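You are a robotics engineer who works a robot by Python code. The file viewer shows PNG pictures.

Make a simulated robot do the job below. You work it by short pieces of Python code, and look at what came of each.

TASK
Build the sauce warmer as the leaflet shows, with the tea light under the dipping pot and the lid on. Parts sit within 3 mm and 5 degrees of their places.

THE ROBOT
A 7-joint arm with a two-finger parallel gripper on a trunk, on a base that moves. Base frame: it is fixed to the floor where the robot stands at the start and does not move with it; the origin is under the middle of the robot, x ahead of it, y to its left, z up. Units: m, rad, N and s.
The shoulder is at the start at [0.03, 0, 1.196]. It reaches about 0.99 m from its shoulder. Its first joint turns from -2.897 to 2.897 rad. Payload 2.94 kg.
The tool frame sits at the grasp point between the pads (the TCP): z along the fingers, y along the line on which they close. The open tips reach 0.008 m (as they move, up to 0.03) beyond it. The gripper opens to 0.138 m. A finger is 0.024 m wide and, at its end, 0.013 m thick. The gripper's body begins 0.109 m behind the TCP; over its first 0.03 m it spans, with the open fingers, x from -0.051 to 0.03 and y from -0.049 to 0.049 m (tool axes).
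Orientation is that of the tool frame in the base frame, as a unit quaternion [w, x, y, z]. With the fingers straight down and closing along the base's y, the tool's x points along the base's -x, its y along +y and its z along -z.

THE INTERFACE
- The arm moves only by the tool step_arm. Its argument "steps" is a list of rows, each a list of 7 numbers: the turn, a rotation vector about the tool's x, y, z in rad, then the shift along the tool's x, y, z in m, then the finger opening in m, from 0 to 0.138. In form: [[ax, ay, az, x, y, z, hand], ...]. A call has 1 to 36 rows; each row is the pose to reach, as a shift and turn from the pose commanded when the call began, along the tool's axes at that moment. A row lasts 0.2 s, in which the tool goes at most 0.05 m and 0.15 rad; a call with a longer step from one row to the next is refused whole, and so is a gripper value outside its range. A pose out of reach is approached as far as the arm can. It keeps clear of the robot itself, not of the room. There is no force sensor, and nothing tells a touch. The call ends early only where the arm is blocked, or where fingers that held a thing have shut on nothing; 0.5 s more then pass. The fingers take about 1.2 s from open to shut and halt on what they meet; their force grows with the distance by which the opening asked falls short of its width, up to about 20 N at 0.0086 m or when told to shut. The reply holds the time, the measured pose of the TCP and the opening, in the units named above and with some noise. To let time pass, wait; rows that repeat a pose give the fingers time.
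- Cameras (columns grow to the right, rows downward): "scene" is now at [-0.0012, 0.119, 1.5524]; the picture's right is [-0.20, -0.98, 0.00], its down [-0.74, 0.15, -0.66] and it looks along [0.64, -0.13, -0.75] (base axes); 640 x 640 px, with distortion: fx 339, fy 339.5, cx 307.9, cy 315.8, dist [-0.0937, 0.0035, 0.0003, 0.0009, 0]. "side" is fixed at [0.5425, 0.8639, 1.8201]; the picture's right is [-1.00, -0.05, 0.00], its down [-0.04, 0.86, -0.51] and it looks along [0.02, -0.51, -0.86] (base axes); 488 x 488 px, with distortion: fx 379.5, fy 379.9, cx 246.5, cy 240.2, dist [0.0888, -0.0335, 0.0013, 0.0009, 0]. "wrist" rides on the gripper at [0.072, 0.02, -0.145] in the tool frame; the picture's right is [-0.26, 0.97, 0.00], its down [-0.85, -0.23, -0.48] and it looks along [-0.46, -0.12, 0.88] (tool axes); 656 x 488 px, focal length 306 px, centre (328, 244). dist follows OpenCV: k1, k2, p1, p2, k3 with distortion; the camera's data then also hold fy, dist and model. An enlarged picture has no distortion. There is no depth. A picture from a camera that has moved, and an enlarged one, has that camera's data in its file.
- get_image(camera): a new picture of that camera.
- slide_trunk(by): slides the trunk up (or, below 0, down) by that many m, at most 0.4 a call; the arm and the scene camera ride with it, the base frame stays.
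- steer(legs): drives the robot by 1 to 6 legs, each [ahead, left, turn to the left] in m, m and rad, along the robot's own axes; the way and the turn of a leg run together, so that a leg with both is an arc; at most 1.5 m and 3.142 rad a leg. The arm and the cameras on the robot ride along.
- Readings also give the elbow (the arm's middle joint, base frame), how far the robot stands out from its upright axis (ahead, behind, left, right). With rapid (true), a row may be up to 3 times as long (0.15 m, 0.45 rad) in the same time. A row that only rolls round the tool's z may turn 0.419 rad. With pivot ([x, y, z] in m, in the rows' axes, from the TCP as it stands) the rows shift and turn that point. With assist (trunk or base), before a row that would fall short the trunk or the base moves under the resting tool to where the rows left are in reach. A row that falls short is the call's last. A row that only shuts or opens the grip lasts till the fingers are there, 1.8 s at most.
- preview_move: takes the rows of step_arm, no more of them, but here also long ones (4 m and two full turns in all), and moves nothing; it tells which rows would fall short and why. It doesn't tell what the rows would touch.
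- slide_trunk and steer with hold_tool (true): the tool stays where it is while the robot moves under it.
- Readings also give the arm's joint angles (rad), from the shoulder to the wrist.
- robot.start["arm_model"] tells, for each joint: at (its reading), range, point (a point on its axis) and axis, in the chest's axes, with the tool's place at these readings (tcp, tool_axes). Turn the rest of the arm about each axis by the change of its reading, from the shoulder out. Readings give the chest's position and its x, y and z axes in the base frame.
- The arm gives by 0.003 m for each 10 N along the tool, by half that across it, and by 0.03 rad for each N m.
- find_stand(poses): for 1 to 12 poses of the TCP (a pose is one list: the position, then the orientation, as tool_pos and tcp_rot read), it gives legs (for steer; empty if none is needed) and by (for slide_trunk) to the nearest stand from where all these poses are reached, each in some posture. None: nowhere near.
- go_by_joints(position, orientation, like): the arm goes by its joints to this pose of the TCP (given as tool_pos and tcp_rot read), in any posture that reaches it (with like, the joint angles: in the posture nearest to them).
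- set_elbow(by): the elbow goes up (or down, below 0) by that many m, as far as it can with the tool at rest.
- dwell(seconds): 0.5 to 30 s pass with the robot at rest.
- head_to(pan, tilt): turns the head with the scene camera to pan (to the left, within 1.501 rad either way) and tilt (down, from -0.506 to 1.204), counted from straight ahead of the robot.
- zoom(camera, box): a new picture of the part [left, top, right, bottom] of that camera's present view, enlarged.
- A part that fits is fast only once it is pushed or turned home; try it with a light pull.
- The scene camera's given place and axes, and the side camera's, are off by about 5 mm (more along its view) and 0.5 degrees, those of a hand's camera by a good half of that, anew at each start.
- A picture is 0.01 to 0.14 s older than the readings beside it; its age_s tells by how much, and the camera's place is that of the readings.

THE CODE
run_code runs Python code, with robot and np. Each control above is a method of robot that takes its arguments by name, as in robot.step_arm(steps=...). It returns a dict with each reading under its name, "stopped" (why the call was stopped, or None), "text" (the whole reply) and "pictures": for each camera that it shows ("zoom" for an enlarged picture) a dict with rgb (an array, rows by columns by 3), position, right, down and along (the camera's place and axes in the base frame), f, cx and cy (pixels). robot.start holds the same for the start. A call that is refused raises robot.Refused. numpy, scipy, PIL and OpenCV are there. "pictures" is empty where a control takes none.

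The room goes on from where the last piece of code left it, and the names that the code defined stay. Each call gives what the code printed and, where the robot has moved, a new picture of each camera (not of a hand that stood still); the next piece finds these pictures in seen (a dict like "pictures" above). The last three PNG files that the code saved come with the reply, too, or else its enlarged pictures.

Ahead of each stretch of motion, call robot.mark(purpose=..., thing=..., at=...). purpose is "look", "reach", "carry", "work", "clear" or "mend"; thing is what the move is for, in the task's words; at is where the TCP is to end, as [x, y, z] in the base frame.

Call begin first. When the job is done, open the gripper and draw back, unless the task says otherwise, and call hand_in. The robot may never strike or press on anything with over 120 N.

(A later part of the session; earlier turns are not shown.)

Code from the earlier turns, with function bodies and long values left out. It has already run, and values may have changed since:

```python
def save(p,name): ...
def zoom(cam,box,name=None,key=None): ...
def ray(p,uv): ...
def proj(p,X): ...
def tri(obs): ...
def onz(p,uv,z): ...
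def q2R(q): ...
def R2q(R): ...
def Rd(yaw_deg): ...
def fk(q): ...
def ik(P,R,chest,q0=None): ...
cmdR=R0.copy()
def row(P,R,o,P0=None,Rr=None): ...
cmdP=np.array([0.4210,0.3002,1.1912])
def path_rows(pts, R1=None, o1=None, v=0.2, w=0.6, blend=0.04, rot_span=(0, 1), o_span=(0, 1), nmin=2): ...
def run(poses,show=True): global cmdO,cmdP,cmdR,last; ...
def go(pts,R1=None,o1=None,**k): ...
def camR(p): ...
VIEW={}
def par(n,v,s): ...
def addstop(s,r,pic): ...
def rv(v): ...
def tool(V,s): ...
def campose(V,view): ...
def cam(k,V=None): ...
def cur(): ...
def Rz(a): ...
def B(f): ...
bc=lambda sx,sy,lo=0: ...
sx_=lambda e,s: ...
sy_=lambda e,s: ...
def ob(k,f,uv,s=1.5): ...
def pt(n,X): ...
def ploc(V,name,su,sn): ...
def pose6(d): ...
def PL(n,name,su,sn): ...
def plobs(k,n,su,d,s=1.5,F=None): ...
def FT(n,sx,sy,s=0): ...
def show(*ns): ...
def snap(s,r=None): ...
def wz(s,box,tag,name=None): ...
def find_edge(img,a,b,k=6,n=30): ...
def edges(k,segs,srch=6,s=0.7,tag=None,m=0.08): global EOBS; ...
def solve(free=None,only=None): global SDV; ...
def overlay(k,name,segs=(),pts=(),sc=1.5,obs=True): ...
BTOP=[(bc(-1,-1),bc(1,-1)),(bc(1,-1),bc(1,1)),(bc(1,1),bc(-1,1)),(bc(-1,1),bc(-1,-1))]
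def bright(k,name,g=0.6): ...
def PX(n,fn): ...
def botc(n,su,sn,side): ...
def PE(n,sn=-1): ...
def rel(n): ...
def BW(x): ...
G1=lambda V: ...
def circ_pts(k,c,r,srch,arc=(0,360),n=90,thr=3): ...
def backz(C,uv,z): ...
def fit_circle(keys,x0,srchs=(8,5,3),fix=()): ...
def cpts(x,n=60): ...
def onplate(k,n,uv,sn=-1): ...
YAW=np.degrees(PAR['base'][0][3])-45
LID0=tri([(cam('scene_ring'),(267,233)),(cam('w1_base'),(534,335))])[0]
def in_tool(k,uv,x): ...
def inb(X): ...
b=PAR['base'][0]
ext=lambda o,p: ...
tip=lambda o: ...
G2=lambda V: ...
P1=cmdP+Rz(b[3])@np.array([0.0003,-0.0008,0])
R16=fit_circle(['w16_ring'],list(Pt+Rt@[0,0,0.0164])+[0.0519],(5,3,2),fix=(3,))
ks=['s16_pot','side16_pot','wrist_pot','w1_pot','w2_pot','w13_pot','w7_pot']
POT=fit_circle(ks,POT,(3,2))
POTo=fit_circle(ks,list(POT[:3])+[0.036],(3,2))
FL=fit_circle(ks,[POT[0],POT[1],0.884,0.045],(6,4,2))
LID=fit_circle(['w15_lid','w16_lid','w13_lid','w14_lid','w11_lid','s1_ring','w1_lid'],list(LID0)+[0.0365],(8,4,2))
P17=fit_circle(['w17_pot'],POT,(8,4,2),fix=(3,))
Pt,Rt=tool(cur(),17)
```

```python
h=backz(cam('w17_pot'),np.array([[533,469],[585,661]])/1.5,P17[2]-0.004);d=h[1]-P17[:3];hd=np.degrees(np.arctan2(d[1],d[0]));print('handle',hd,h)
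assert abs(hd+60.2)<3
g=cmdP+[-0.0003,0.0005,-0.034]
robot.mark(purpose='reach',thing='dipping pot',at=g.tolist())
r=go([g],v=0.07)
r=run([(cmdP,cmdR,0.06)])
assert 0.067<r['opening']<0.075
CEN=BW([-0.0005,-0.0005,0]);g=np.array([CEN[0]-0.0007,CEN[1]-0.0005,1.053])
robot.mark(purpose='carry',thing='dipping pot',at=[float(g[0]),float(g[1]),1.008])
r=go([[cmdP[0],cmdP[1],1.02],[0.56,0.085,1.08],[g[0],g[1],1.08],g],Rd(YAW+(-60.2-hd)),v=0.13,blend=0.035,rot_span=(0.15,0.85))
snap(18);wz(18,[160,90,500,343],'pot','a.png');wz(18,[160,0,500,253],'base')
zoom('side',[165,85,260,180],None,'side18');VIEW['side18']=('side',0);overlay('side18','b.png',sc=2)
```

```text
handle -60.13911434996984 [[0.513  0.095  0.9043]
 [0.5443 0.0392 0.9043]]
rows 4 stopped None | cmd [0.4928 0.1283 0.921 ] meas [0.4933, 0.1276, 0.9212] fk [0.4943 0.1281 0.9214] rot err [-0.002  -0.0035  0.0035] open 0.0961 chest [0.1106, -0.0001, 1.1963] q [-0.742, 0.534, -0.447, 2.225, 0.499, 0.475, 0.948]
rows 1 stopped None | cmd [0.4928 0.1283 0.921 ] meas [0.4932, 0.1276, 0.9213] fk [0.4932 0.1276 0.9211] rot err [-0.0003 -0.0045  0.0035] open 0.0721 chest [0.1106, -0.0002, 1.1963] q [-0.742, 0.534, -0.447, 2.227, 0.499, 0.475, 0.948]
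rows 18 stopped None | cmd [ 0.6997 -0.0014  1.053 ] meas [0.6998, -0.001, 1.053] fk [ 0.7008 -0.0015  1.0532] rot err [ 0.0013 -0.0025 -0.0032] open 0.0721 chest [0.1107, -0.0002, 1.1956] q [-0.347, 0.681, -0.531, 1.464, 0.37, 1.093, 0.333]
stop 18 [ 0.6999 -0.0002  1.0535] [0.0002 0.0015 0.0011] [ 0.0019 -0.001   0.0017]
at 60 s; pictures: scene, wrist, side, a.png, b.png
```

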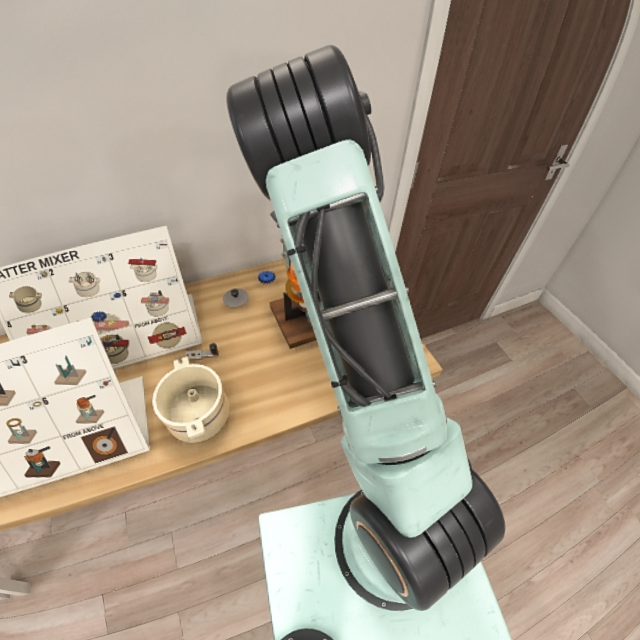

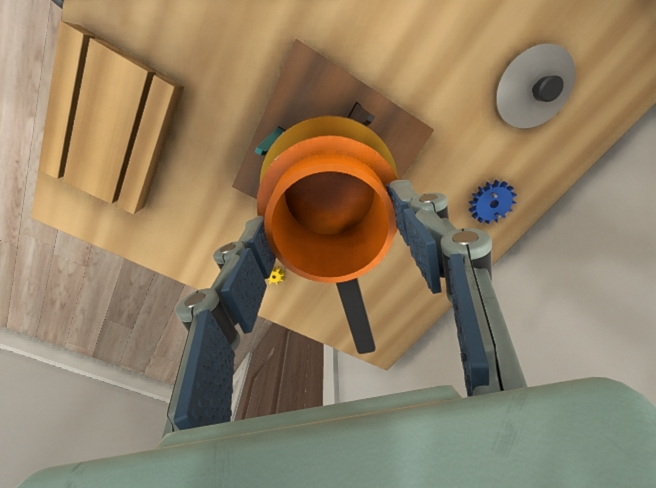

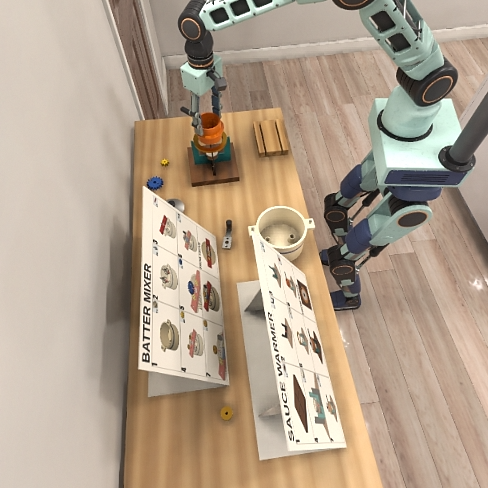

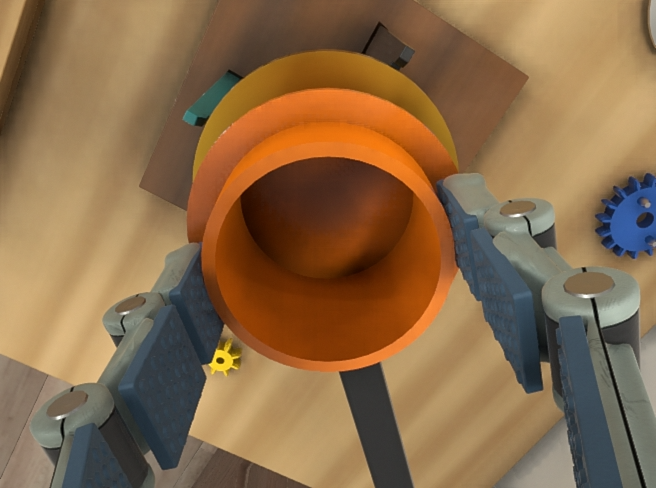

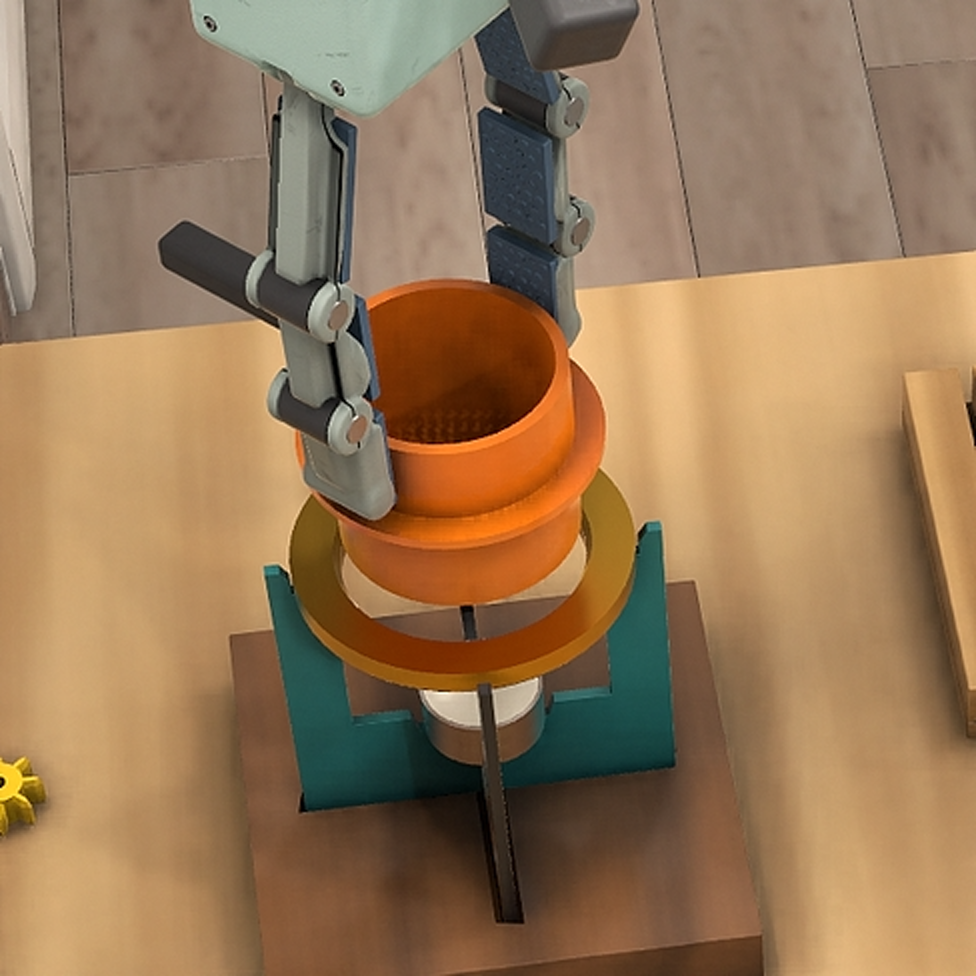

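```python
ob('w18_pot',G1,(220,360.5),1);ob('w18_pot',bc(-1,-1),(138.5,187));ob('w18_pot',bc(1,1),(529,76))
print(edges('w18_base',[BTOP[2],BTOP[3],(bc(-1,-1),bc(1,-1),(0.02,0.18)),(bc(1,-1),bc(1,1),(0.62,0.97))],3,tag='base'));solve(['stop18'],['w18_base','w18_pot']);show('stop18')
Pt,Rt=tool(cur(),18)
P18=fit_circle(['w18_pot'],list(Pt+Rt@[0,0,0.0125])+[0.032],(6,3,2),fix=(3,));print('rim',inb(P18),'in tool',Rt.T@(P18[:3]-Pt))
F18=fit_circle(['w18_pot'],list(P18[:3]-[0,0,0.024])+[0.045],(4,3,2),fix=(2,3));print('flange',inb(F18))
F17=fit_circle(['w17_pot'],list(P17[:3]-[0,0,0.024])+[0.045],(4,3,2),fix=(2,3));print('flange-rim on table',F17-P17,'now',F18-P18)
R18=fit_circle(['w18_pot'],R16,(4,2),fix=(2,3));print('ring',inb(R18))
h=backz(cam('w18_all'),np.array([[366,351.]]),P18[2]-0.004)[0]-P18[:3];print('handle',np.degrees(np.arctan2(h[1],h[0])),YAW)
overlay('w18_pot','a.png',BTOP,pts=cpts(P18)+cpts(F18)+cpts(R18));overlay('side18','b.png',pts=cpts(P18)+cpts(F18)+cpts([P18[0],P18[1],P18[2]-0.061,0.036]),sc=2)
```

```text
4
rms 0.43 3 4
stop18 [-0.      0.0001 -0.0004  0.0002 -0.      0.0002] +- [0.0002 0.0002 0.0004 0.0009 0.0009 0.0009]
  circle [ 0.6997 -0.0002  1.0409  0.032 ] med res mm 0.059 [90]
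rim [ -1.    0.4 172.2] in tool [ 0.0001 -0.0002  0.0123]
  circle [0.6997 0.     1.0169 0.045 ] med res mm 0.154 [55]
flange [ -1.    0.5 148.2]
  circle [0.4933 0.1282 0.8843 0.045 ] med res mm 0.108 [79]
flange-rim on table [-0.0001  0.0002 -0.024   0.013 ] now [-0.      0.0002 -0.024   0.013 ]
  circle [ 0.7004 -0.0011  0.9699  0.0519] med res mm 0.076 [49]
ring [ -0.6  -0.7 101.3]
handle -34.072792571421864 -33.4704908988284
at 60 s; pictures: a.png, b.png
```

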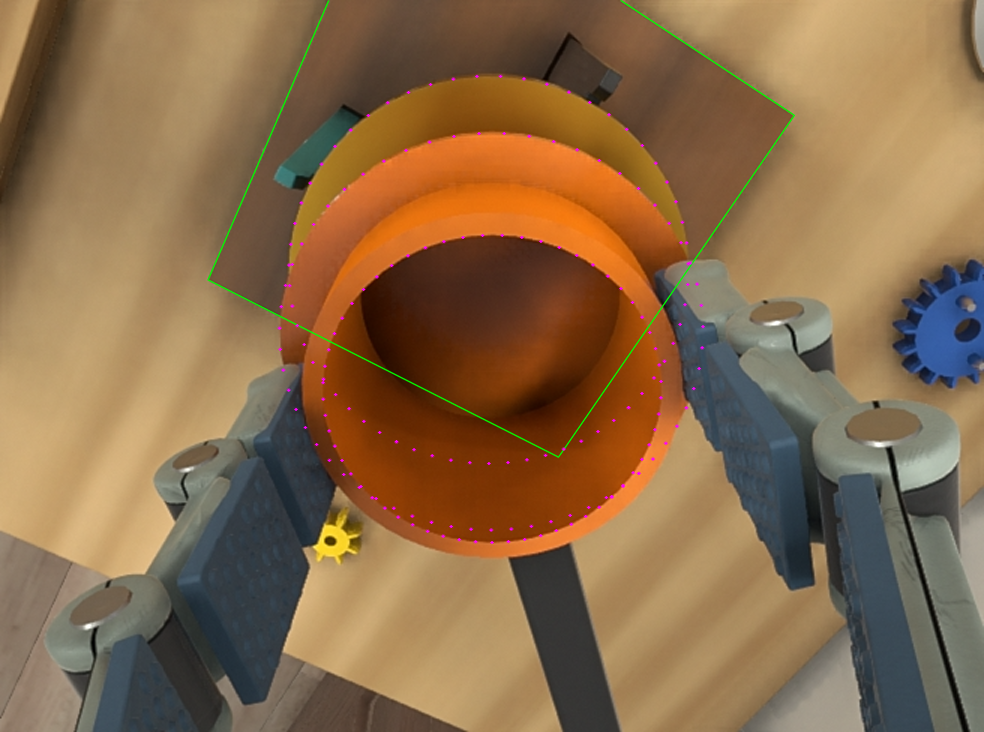

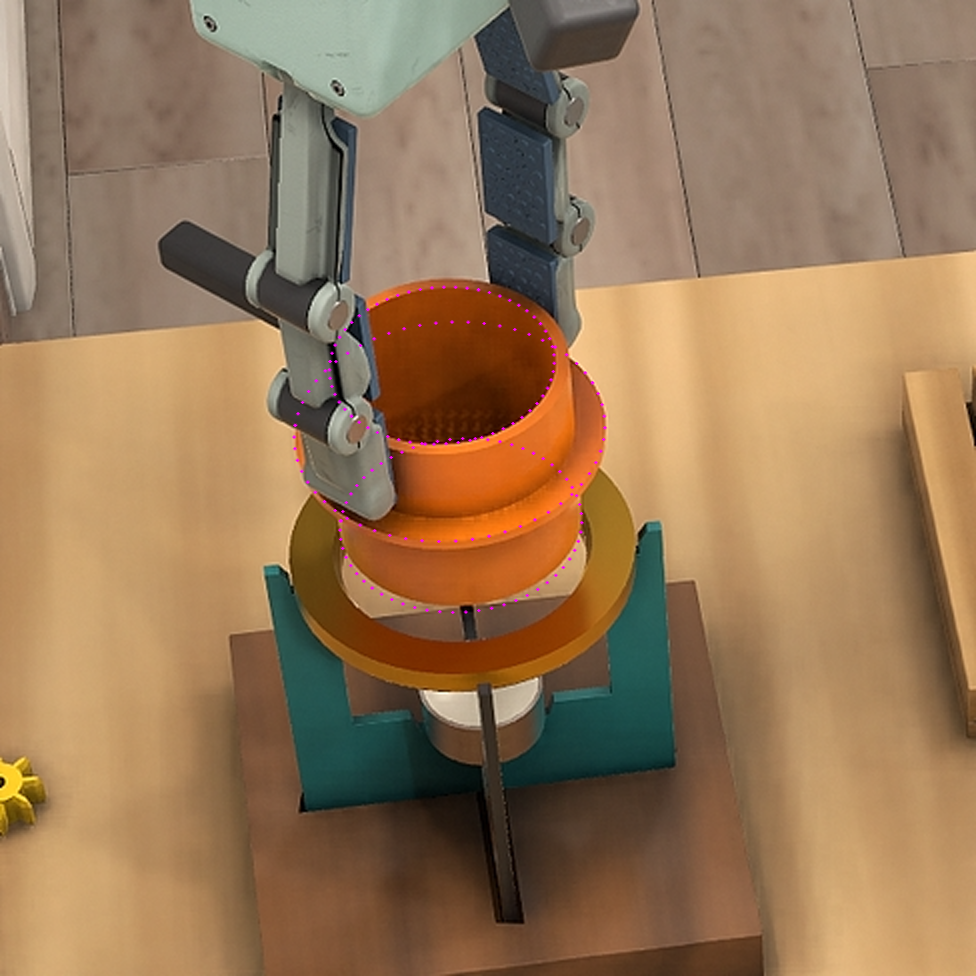

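```python
P1=cmdP+Rz(b[3])@np.array([0.0008,-0.0010,0])
robot.mark(purpose='carry',thing='dipping pot',at=(P1+[0,0,-0.0453]).tolist())
r=go([P1+[0,0,-0.006],P1+[0,0,-0.0453]],Rz(0.006)@cmdR,v=0.03,blend=0.003,rot_span=(0,0.25))
snap(19);wz(19,[160,90,500,343],'pot','a.png');wz(19,[160,0,500,253],'base');wz(19,[490,25,650,144],'lid')
print(edges('w19_base',[BTOP[2],BTOP[3],(bc(-1,-1),bc(1,-1),(0.02,0.18)),(bc(1,-1),bc(1,1),(0.62,0.97))],4,tag='base'));solve(['stop19'],['w19_base'])
Pt,Rt=tool(cur(),19)
P19=fit_circle(['w19_pot'],list(Pt+Rt@[0,0,0.0123])+[0.032],(6,3,2),fix=(3,));print('rim',inb(P19),'in tool',Rt.T@(P19[:3]-Pt))
zoom('side',[168,100,250,182],None,'side19');VIEW['side19']=('side',0);overlay('side19','b.png',sc=2)
KN=tri([(cam('w15_lid'),(640/1.5,399/1.5)),(cam('scene_ring'),(260,194)),(cam('side_ring'),(56,232)),(cam('w1_base'),(533,372))]);print('knob',KN)
KN=fit_circle(['w15_lid','w16_lid','w19_lid','w1_lid','s1_ring'],list(KN[0])+[0.009],(4,2),fix=(2,))
overlay('w13_lid','c.png',pts=cpts(KN,30)+cpts(KN+[0,0,-0.002,0.002],30)+cpts(KN+[0,0,-0.012,0.002],30))
```

```text
rows 11 stopped None | cmd [ 0.7007 -0.0022  1.0077] meas [0.7016, -0.0007, 1.0096] fk [ 0.7013 -0.0038  1.0089] rot err [ 0.0013 -0.0025 -0.001 ] open 0.0721 chest [0.1102, -0.0002, 1.1957] q [-0.326, 0.74, -0.501, 1.496, 0.394, 1.005, 0.305]
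stop 19 [ 0.7014 -0.001   1.0101] [-0.0005 -0.0006  0.0011] [-0.0015  0.0016  0.0023]
4
rms 0.37 0 4
  circle [ 0.7009 -0.0012  0.9973  0.032 ] med res mm 0.007 [90]
rim [ -0.1  -0.9 128.7] in tool [ 0.0001 -0.0002  0.0122]
knob (array([0.81  , 0.1831, 0.8814]), array([0.0008, 0.0003, 0.0003, 0.001 ]))
  circle [0.8111 0.1834 0.8814 0.009 ] med res mm 0.119 [69, 70, 65, 65, 65]
at 63 s; pictures: scene, wrist, side, a.png, b.png, c.png
```

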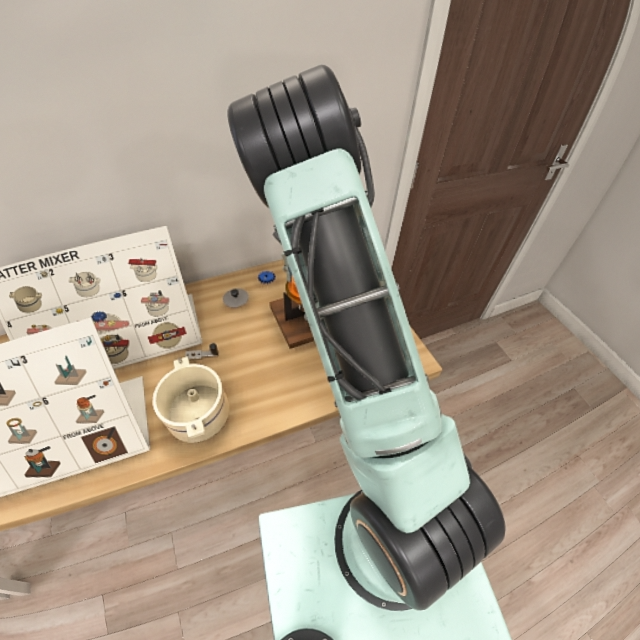

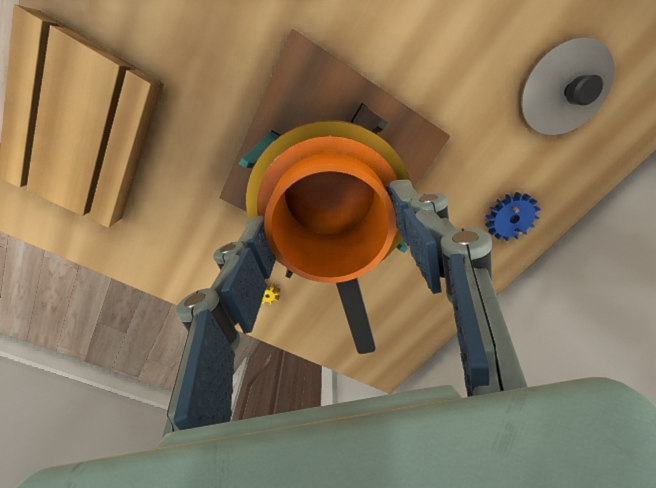

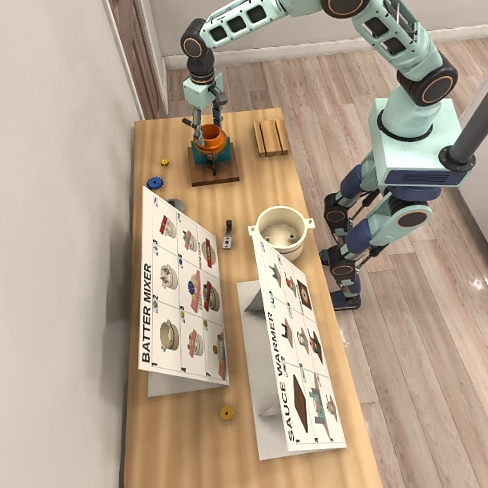

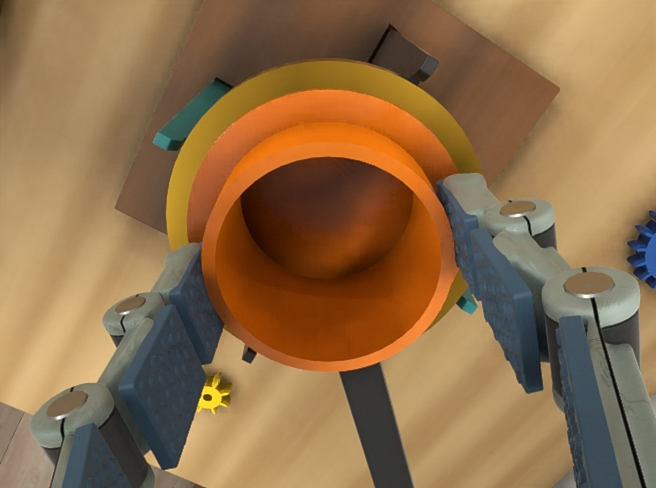

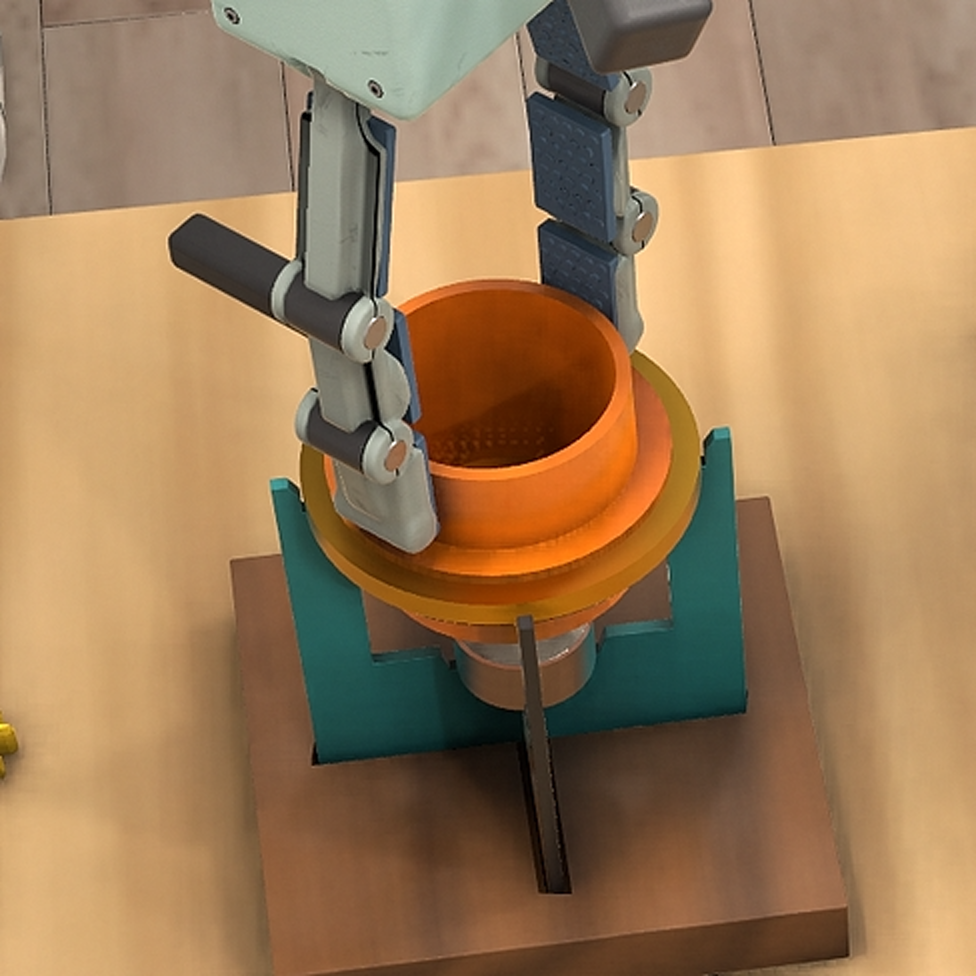

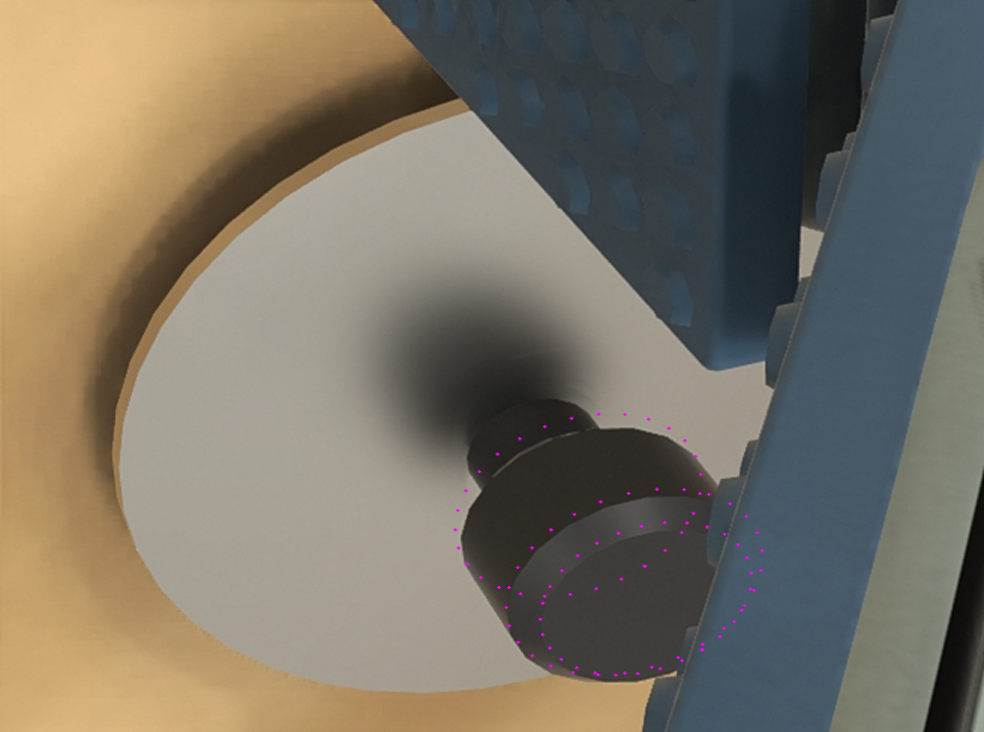

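```python
robot.mark(purpose='clear',thing='dipping pot',at=cmdP.tolist())
r=run([(cmdP,cmdR,0.094)])
ps=path_rows([[cmdP[0],cmdP[1],1.07],[0.8105,0.1825,1.06],[0.8105,0.1825,0.93]],Rd(-15),0.05,v=0.15,blend=0.035,rot_span=(0.15,0.6),o_span=(0.25,0.8))
pv=robot.preview_move(steps=[row(*p) for p in ps]+[row([0.811,0.183,0.897],Rd(-15),0.05)])['text'];print(pv)
assert 'every row' in pv
robot.mark(purpose='reach',thing='lid',at=[0.811,0.183,0.898])
r=run(ps)
snap(20);wz(20,[215,110,455,289],'lid')
Pt,Rt=tool(cur(),20)
L20=fit_circle(['w20_lid'],[LID[0],LID[1],0.8562,0.0372],(10,5,2),fix=(2,));print('lid - tool',L20[:3]-Pt)
overlay('w20_lid','a.png',pts=cpts(L20)+cpts([L20[0],L20[1],0.882,0.009],20))
```

```text
rows 1 stopped None | cmd [ 0.7007 -0.0022  1.0077] meas [0.7003, -0.0016, 1.0071] fk [ 0.7012 -0.0035  1.0066] rot err [ 0.0013 -0.0025 -0.001 ] open 0.0944 chest [0.1106, -0.0002, 1.1956] q [-0.326, 0.742, -0.499, 1.499, 0.394, 1.0, 0.305]
every row is in reach
rows 16 stopped None | cmd [0.8105 0.1825 0.93  ] meas [0.8114, 0.1831, 0.9304] fk [0.8121 0.1822 0.9292] rot err [ 0.0022  0.0017 -0.0011] open 0.0496 chest [0.1106, -0.0002, 1.1956] q [-0.368, 1.271, -0.346, 0.627, 0.347, 1.281, 0.422]
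stop 20 [0.8113 0.1831 0.9306] [-0.0002 -0.      0.0005] [-0.0007  0.001   0.0011]
  circle [0.8104 0.1825 0.8562 0.0369] med res mm 0.007 [80]
lid - tool [-0.0009 -0.0005 -0.0744]
at 67 s; pictures: scene, wrist, side, a.png
```

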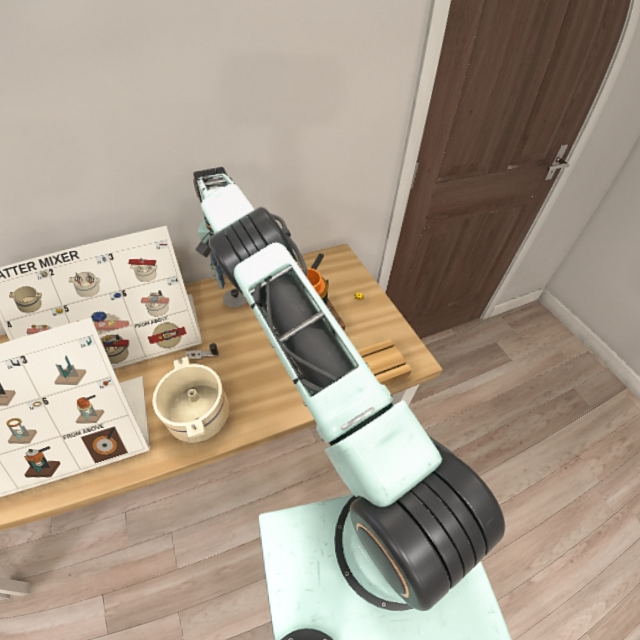

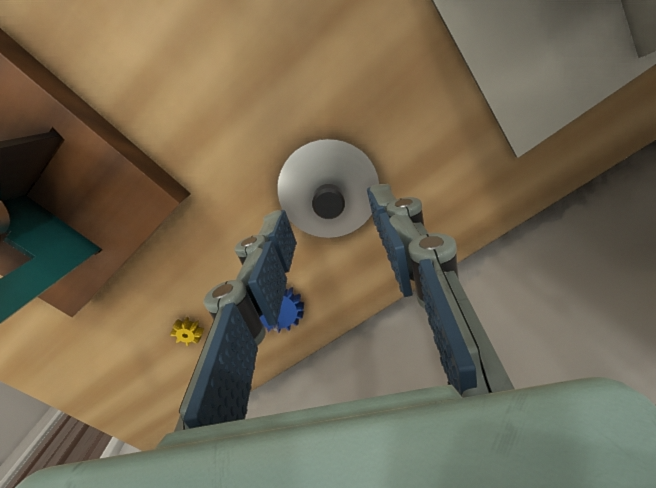

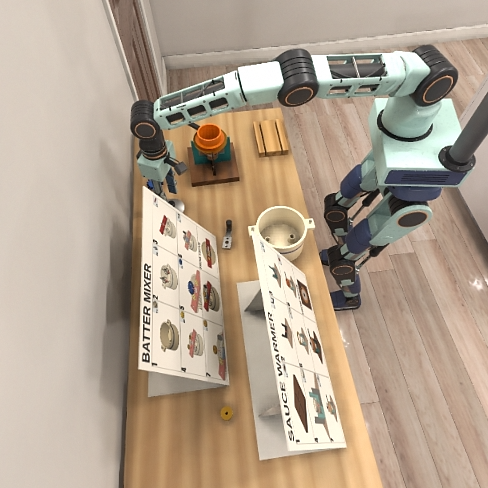

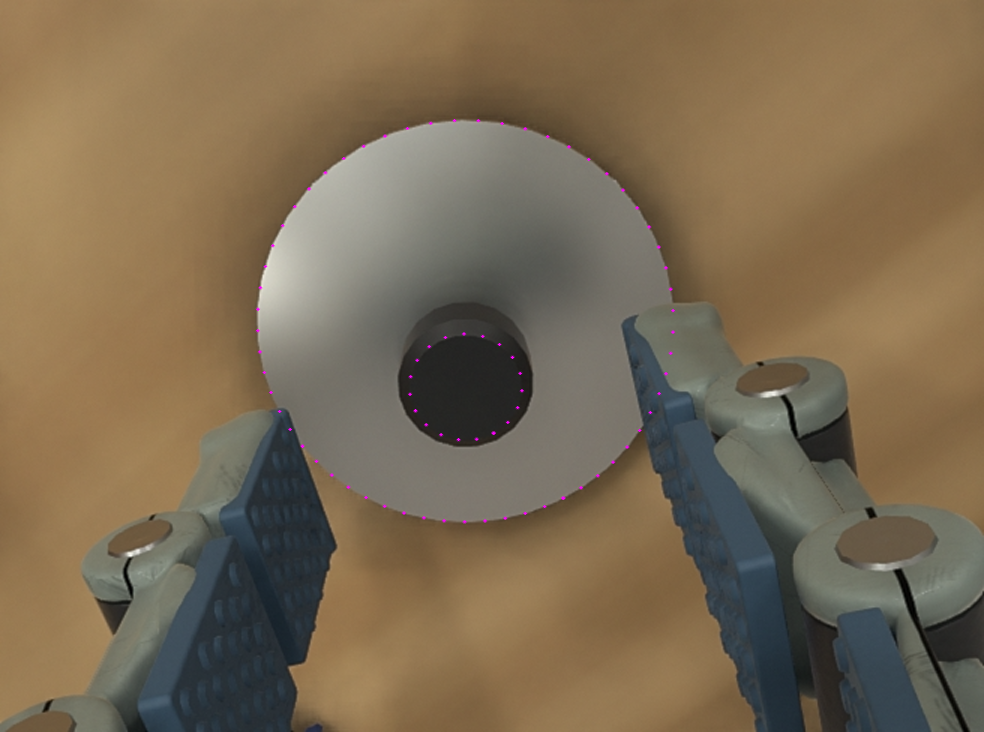

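```python
g=cmdP+[-0.0006,-0.0005,-0.033]
robot.mark(purpose='reach',thing='lid',at=g.tolist())
r=go([g],o1=0.04,v=0.07)
r=run([(cmdP,cmdR,0.0125)])
assert 0.017<r['opening']<0.025
g=np.array([P19[0],P19[1]-0.0003,1.056])
robot.mark(purpose='carry',thing='lid',at=[float(g[0]),float(g[1]),1.04])
r=go([[cmdP[0],cmdP[1],0.95],[0.79,0.15,1.085],[g[0],g[1],1.085],g],v=0.13,blend=0.035)
snap(21);wz(21,[215,110,455,289],'lid','a.png');wz(21,[160,0,500,253],'base')
zoom('side',[168,95,250,177],None,'side21');VIEW['side21']=('side',0);overlay('side21','b.png',sc=2)
```

```text
rows 4 stopped None | cmd [0.8099 0.182  0.897 ] meas [0.8093, 0.1834, 0.8976] fk [0.811  0.1823 0.8976] rot err [ 0.0005  0.004  -0.003 ] open 0.0417 chest [0.1106, -0.0002, 1.1956] q [-0.368, 1.311, -0.337, 0.637, 0.347, 1.23, 0.421]
rows 1 stopped None | cmd [0.8099 0.182  0.897 ] meas [0.8093, 0.1835, 0.8976] fk [0.811  0.1823 0.8976] rot err [ 0.0003  0.002  -0.003 ] open 0.022 chest [0.1106, -0.0002, 1.1956] q [-0.368, 1.311, -0.337, 0.637, 0.347, 1.23, 0.421]
rows 18 stopped None | cmd [ 0.7009 -0.0015  1.056 ] meas [0.6992, -0.0007, 1.0552] fk [ 0.7008 -0.0019  1.0561] rot err [ 0.0003  0.002  -0.003 ] open 0.022 chest [0.1104, 0.0001, 1.1973] q [-0.302, 0.67, -0.463, 1.454, 0.318, 1.094, 0.044]
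stop 21 [ 0.7002 -0.001   1.0559] [ 0.0021 -0.0006  0.0014] [0.0029 0.0004 0.0018]
at 73 s; pictures: scene, wrist, side, a.png, b.png
```

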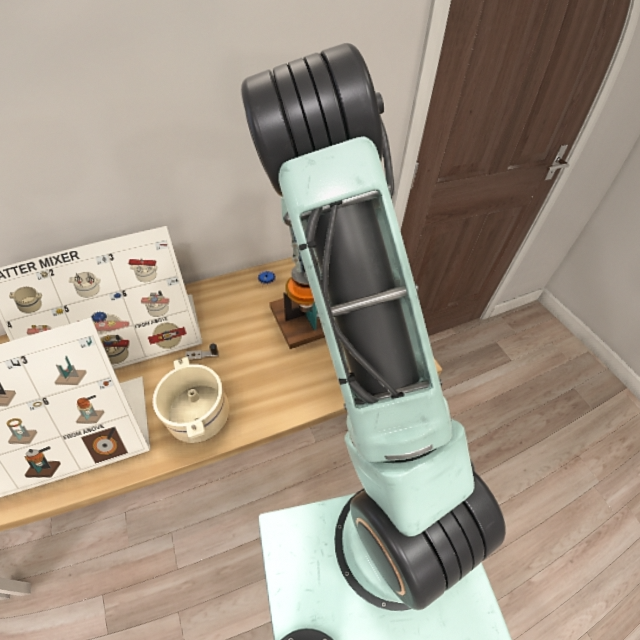

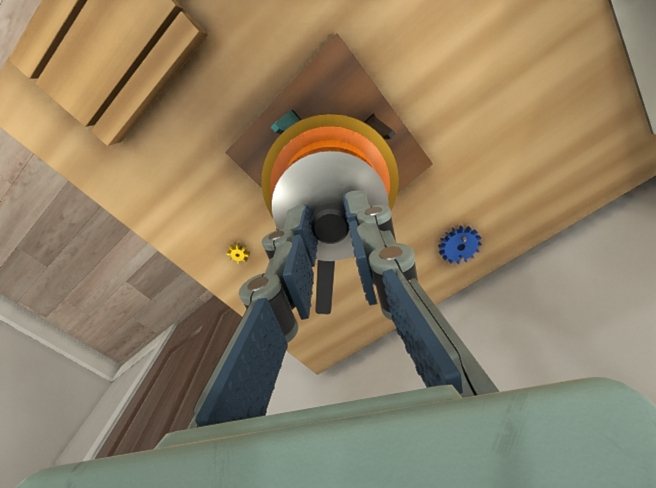

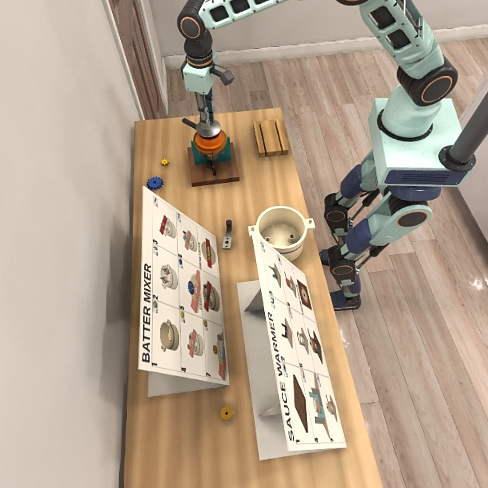

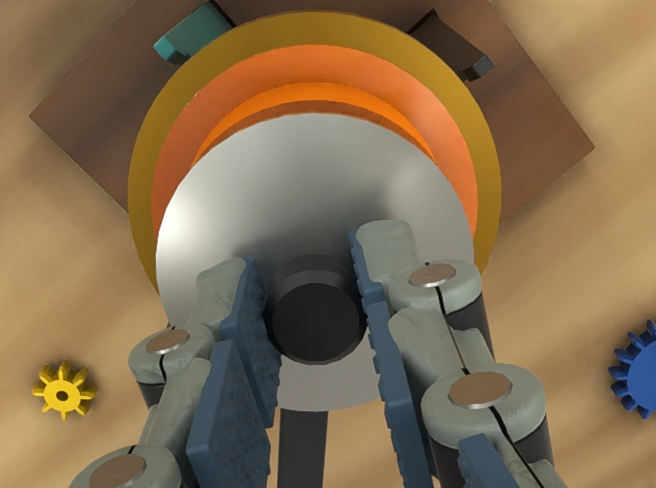

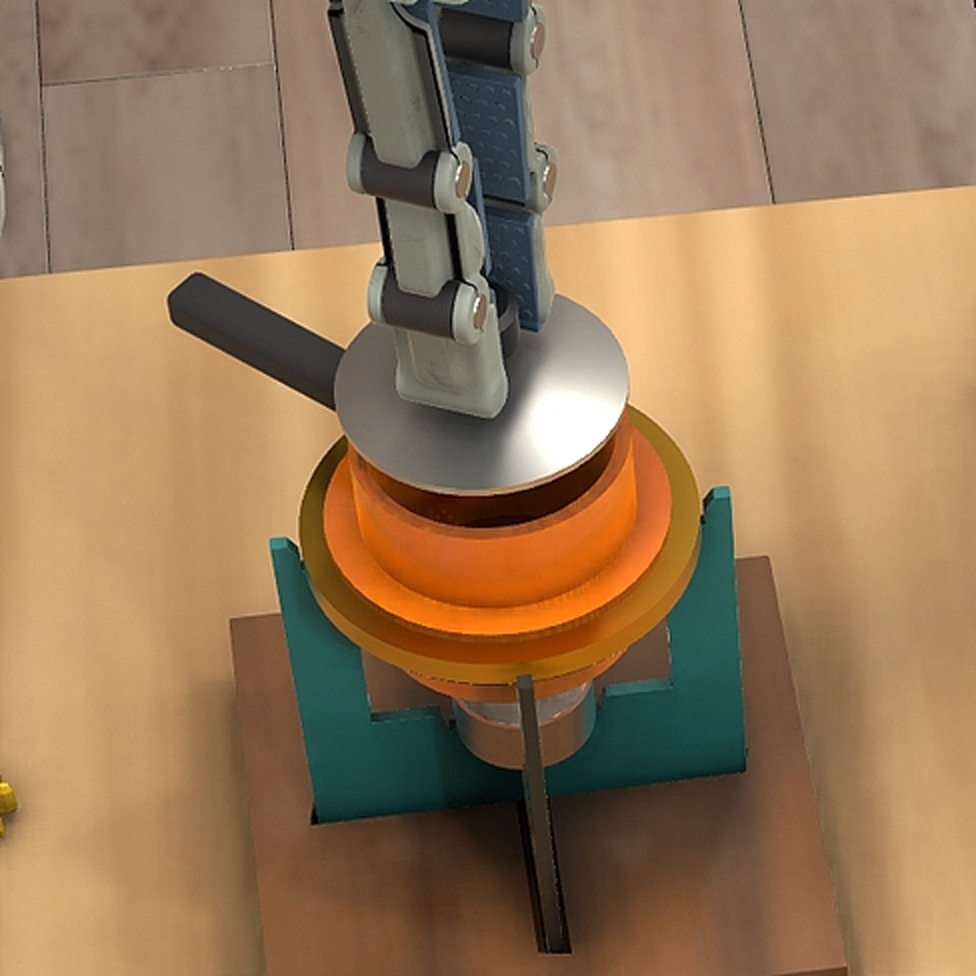

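```python
ob('w21_lid',G1,(62,396),1);ob('w21_lid',bc(-1,-1),(28,117));ob('w21_lid',bc(1,1),(596,148))
BV=[BTOP[2],BTOP[3],(bc(-1,-1),bc(1,-1),(0.02,0.25)),(bc(1,-1),bc(1,1),(0.72,0.97))]
print(edges('w21_base',BV,3,tag='base'));solve(['stop21'],['w21_base','w21_lid']);show('stop21')
Pt,Rt=tool(cur(),21)
L21=fit_circle(['w21_lid'],list(Pt+Rt@[0,0,0.0414])+[0.0369],(6,3,2),fix=(3,));print('lid',inb(L21),'in tool',Rt.T@(L21[:3]-Pt))
F21=fit_circle(['w21_lid'],list(P19[:3]-[0,0,0.024])+[0.045],(4,3,2),fix=(2,3));print('flange',inb(F21))
R21=fit_circle(['w21_lid'],R16,(4,2),fix=(2,3));print('ring',inb(R21))
overlay('w21_lid','a.png',BTOP,pts=cpts(L21)+cpts(F21)+cpts(P19)+cpts([L21[0],L21[1],L21[2]+0.0258,0.009],20))
zoom('scene',[255,225,361,331],None,'s21');VIEW['s21']=('scene',1);overlay('s21','b.png',pts=cpts(L21))
```

```text
4
rms 0.68 3 4
stop21 [ 0.0002 -0.0004 -0.0004 -0.0005 -0.0002  0.0006] +- [0.0002 0.0003 0.0004 0.001  0.0009 0.0009]
  circle [ 0.7013 -0.0018  1.0142  0.0369] med res mm 0.049 [65]
lid [  0.2  -1.5 145.6] in tool [-0.001  -0.0002  0.0413]
  circle [ 0.7009 -0.0013  0.9733  0.045 ] med res mm 0.062 [60]
flange [ -0.1  -1.  104.7]
  circle [ 0.7004 -0.001   0.9699  0.0519] med res mm 0.06 [63]
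ring [ -0.5  -0.6 101.3]
at 73 s; pictures: a.png, b.png
```

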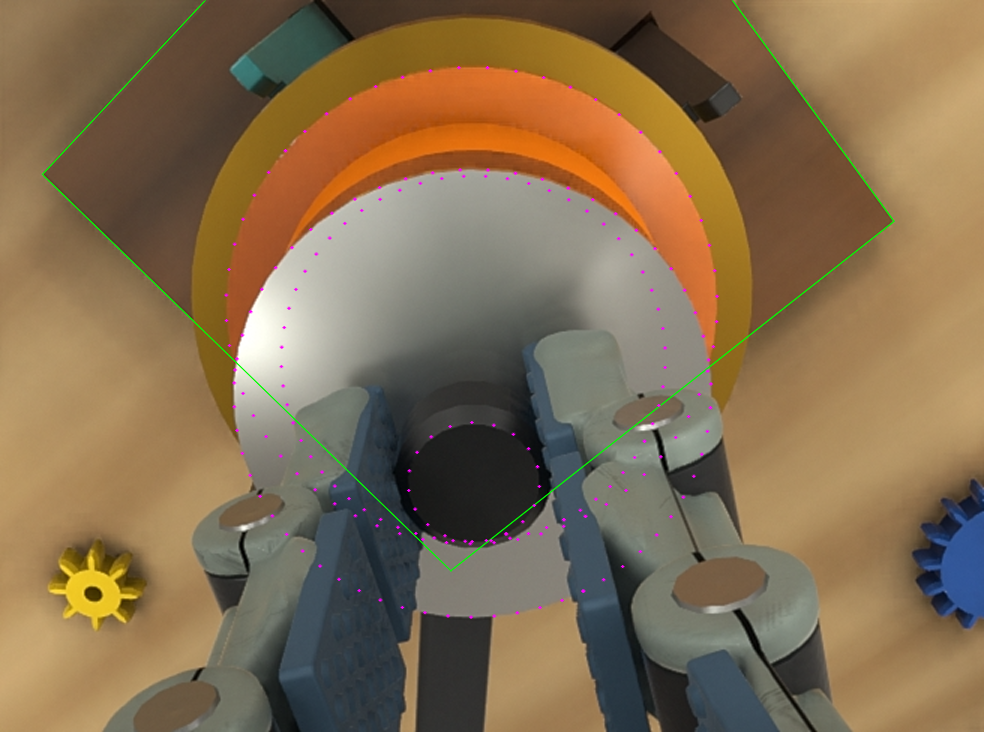

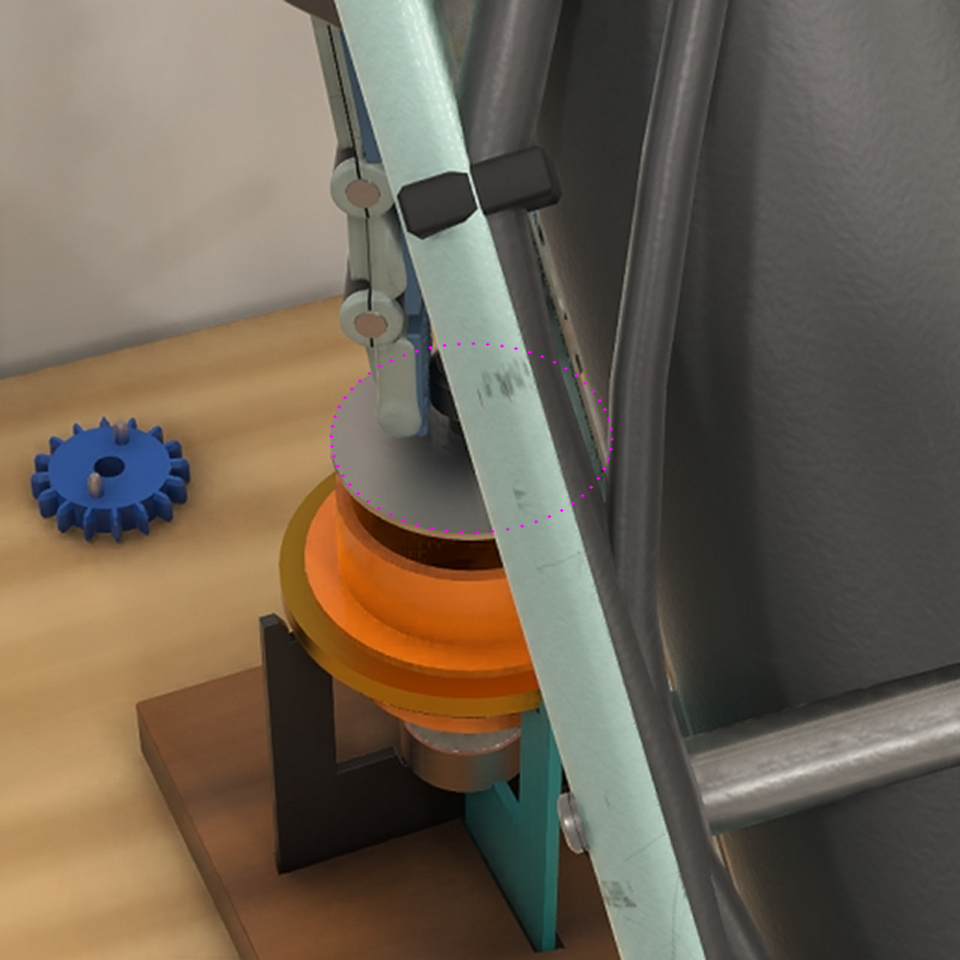

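```python
P1=cmdP+Rz(b[3])@np.array([-0.0002,0.0005,0])
robot.mark(purpose='carry',thing='lid',at=(P1+[0,0,-0.018]).tolist())
r=go([P1+[0,0,-0.004],P1+[0,0,-0.018]],v=0.022,blend=0.002)
snap(22);wz(22,[215,110,455,289],'lid','a.png');wz(22,[160,0,500,253],'base')
print(edges('w22_base',BV,4,tag='base'));solve(['stop22'],['w22_base'])
Pt,Rt=tool(cur(),22)
L22=fit_circle(['w22_lid'],list(Pt+Rt@[-0.001,0,0.0413])+[0.0369],(6,3,2),fix=(3,));print('lid',inb(L22),'in tool',Rt.T@(L22[:3]-Pt))
zoom('side',[168,95,250,177],None,'side22');VIEW['side22']=('side',0);overlay('side22','b.png',sc=2)
zoom('scene',[255,225,361,331],None,'s22');VIEW['s22']=('scene',1);overlay('s22','c.png')
```

```text
rows 8 stopped None | cmd [ 0.7006 -0.0011  1.038 ] meas [0.7, 0.0007, 1.0403] fk [ 0.7016 -0.0008  1.0408] rot err [ 0.0003  0.002  -0.003 ] open 0.022 chest [0.1104, 0.0003, 1.1968] q [-0.298, 0.689, -0.454, 1.466, 0.326, 1.063, 0.04]
stop 22 [0.7002 0.0008 1.0405] [0.0003 0.0002 0.0004] [ 0.0019 -0.      0.0021]
4
rms 0.52 0 4
  circle [0.7014 0.0001 0.999  0.0369] med res mm 0.046 [65]
lid [  0.7   0.3 130.3] in tool [-0.001  -0.0002  0.0412]
at 75 s; pictures: scene, wrist, side, a.png, b.png, c.png
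```

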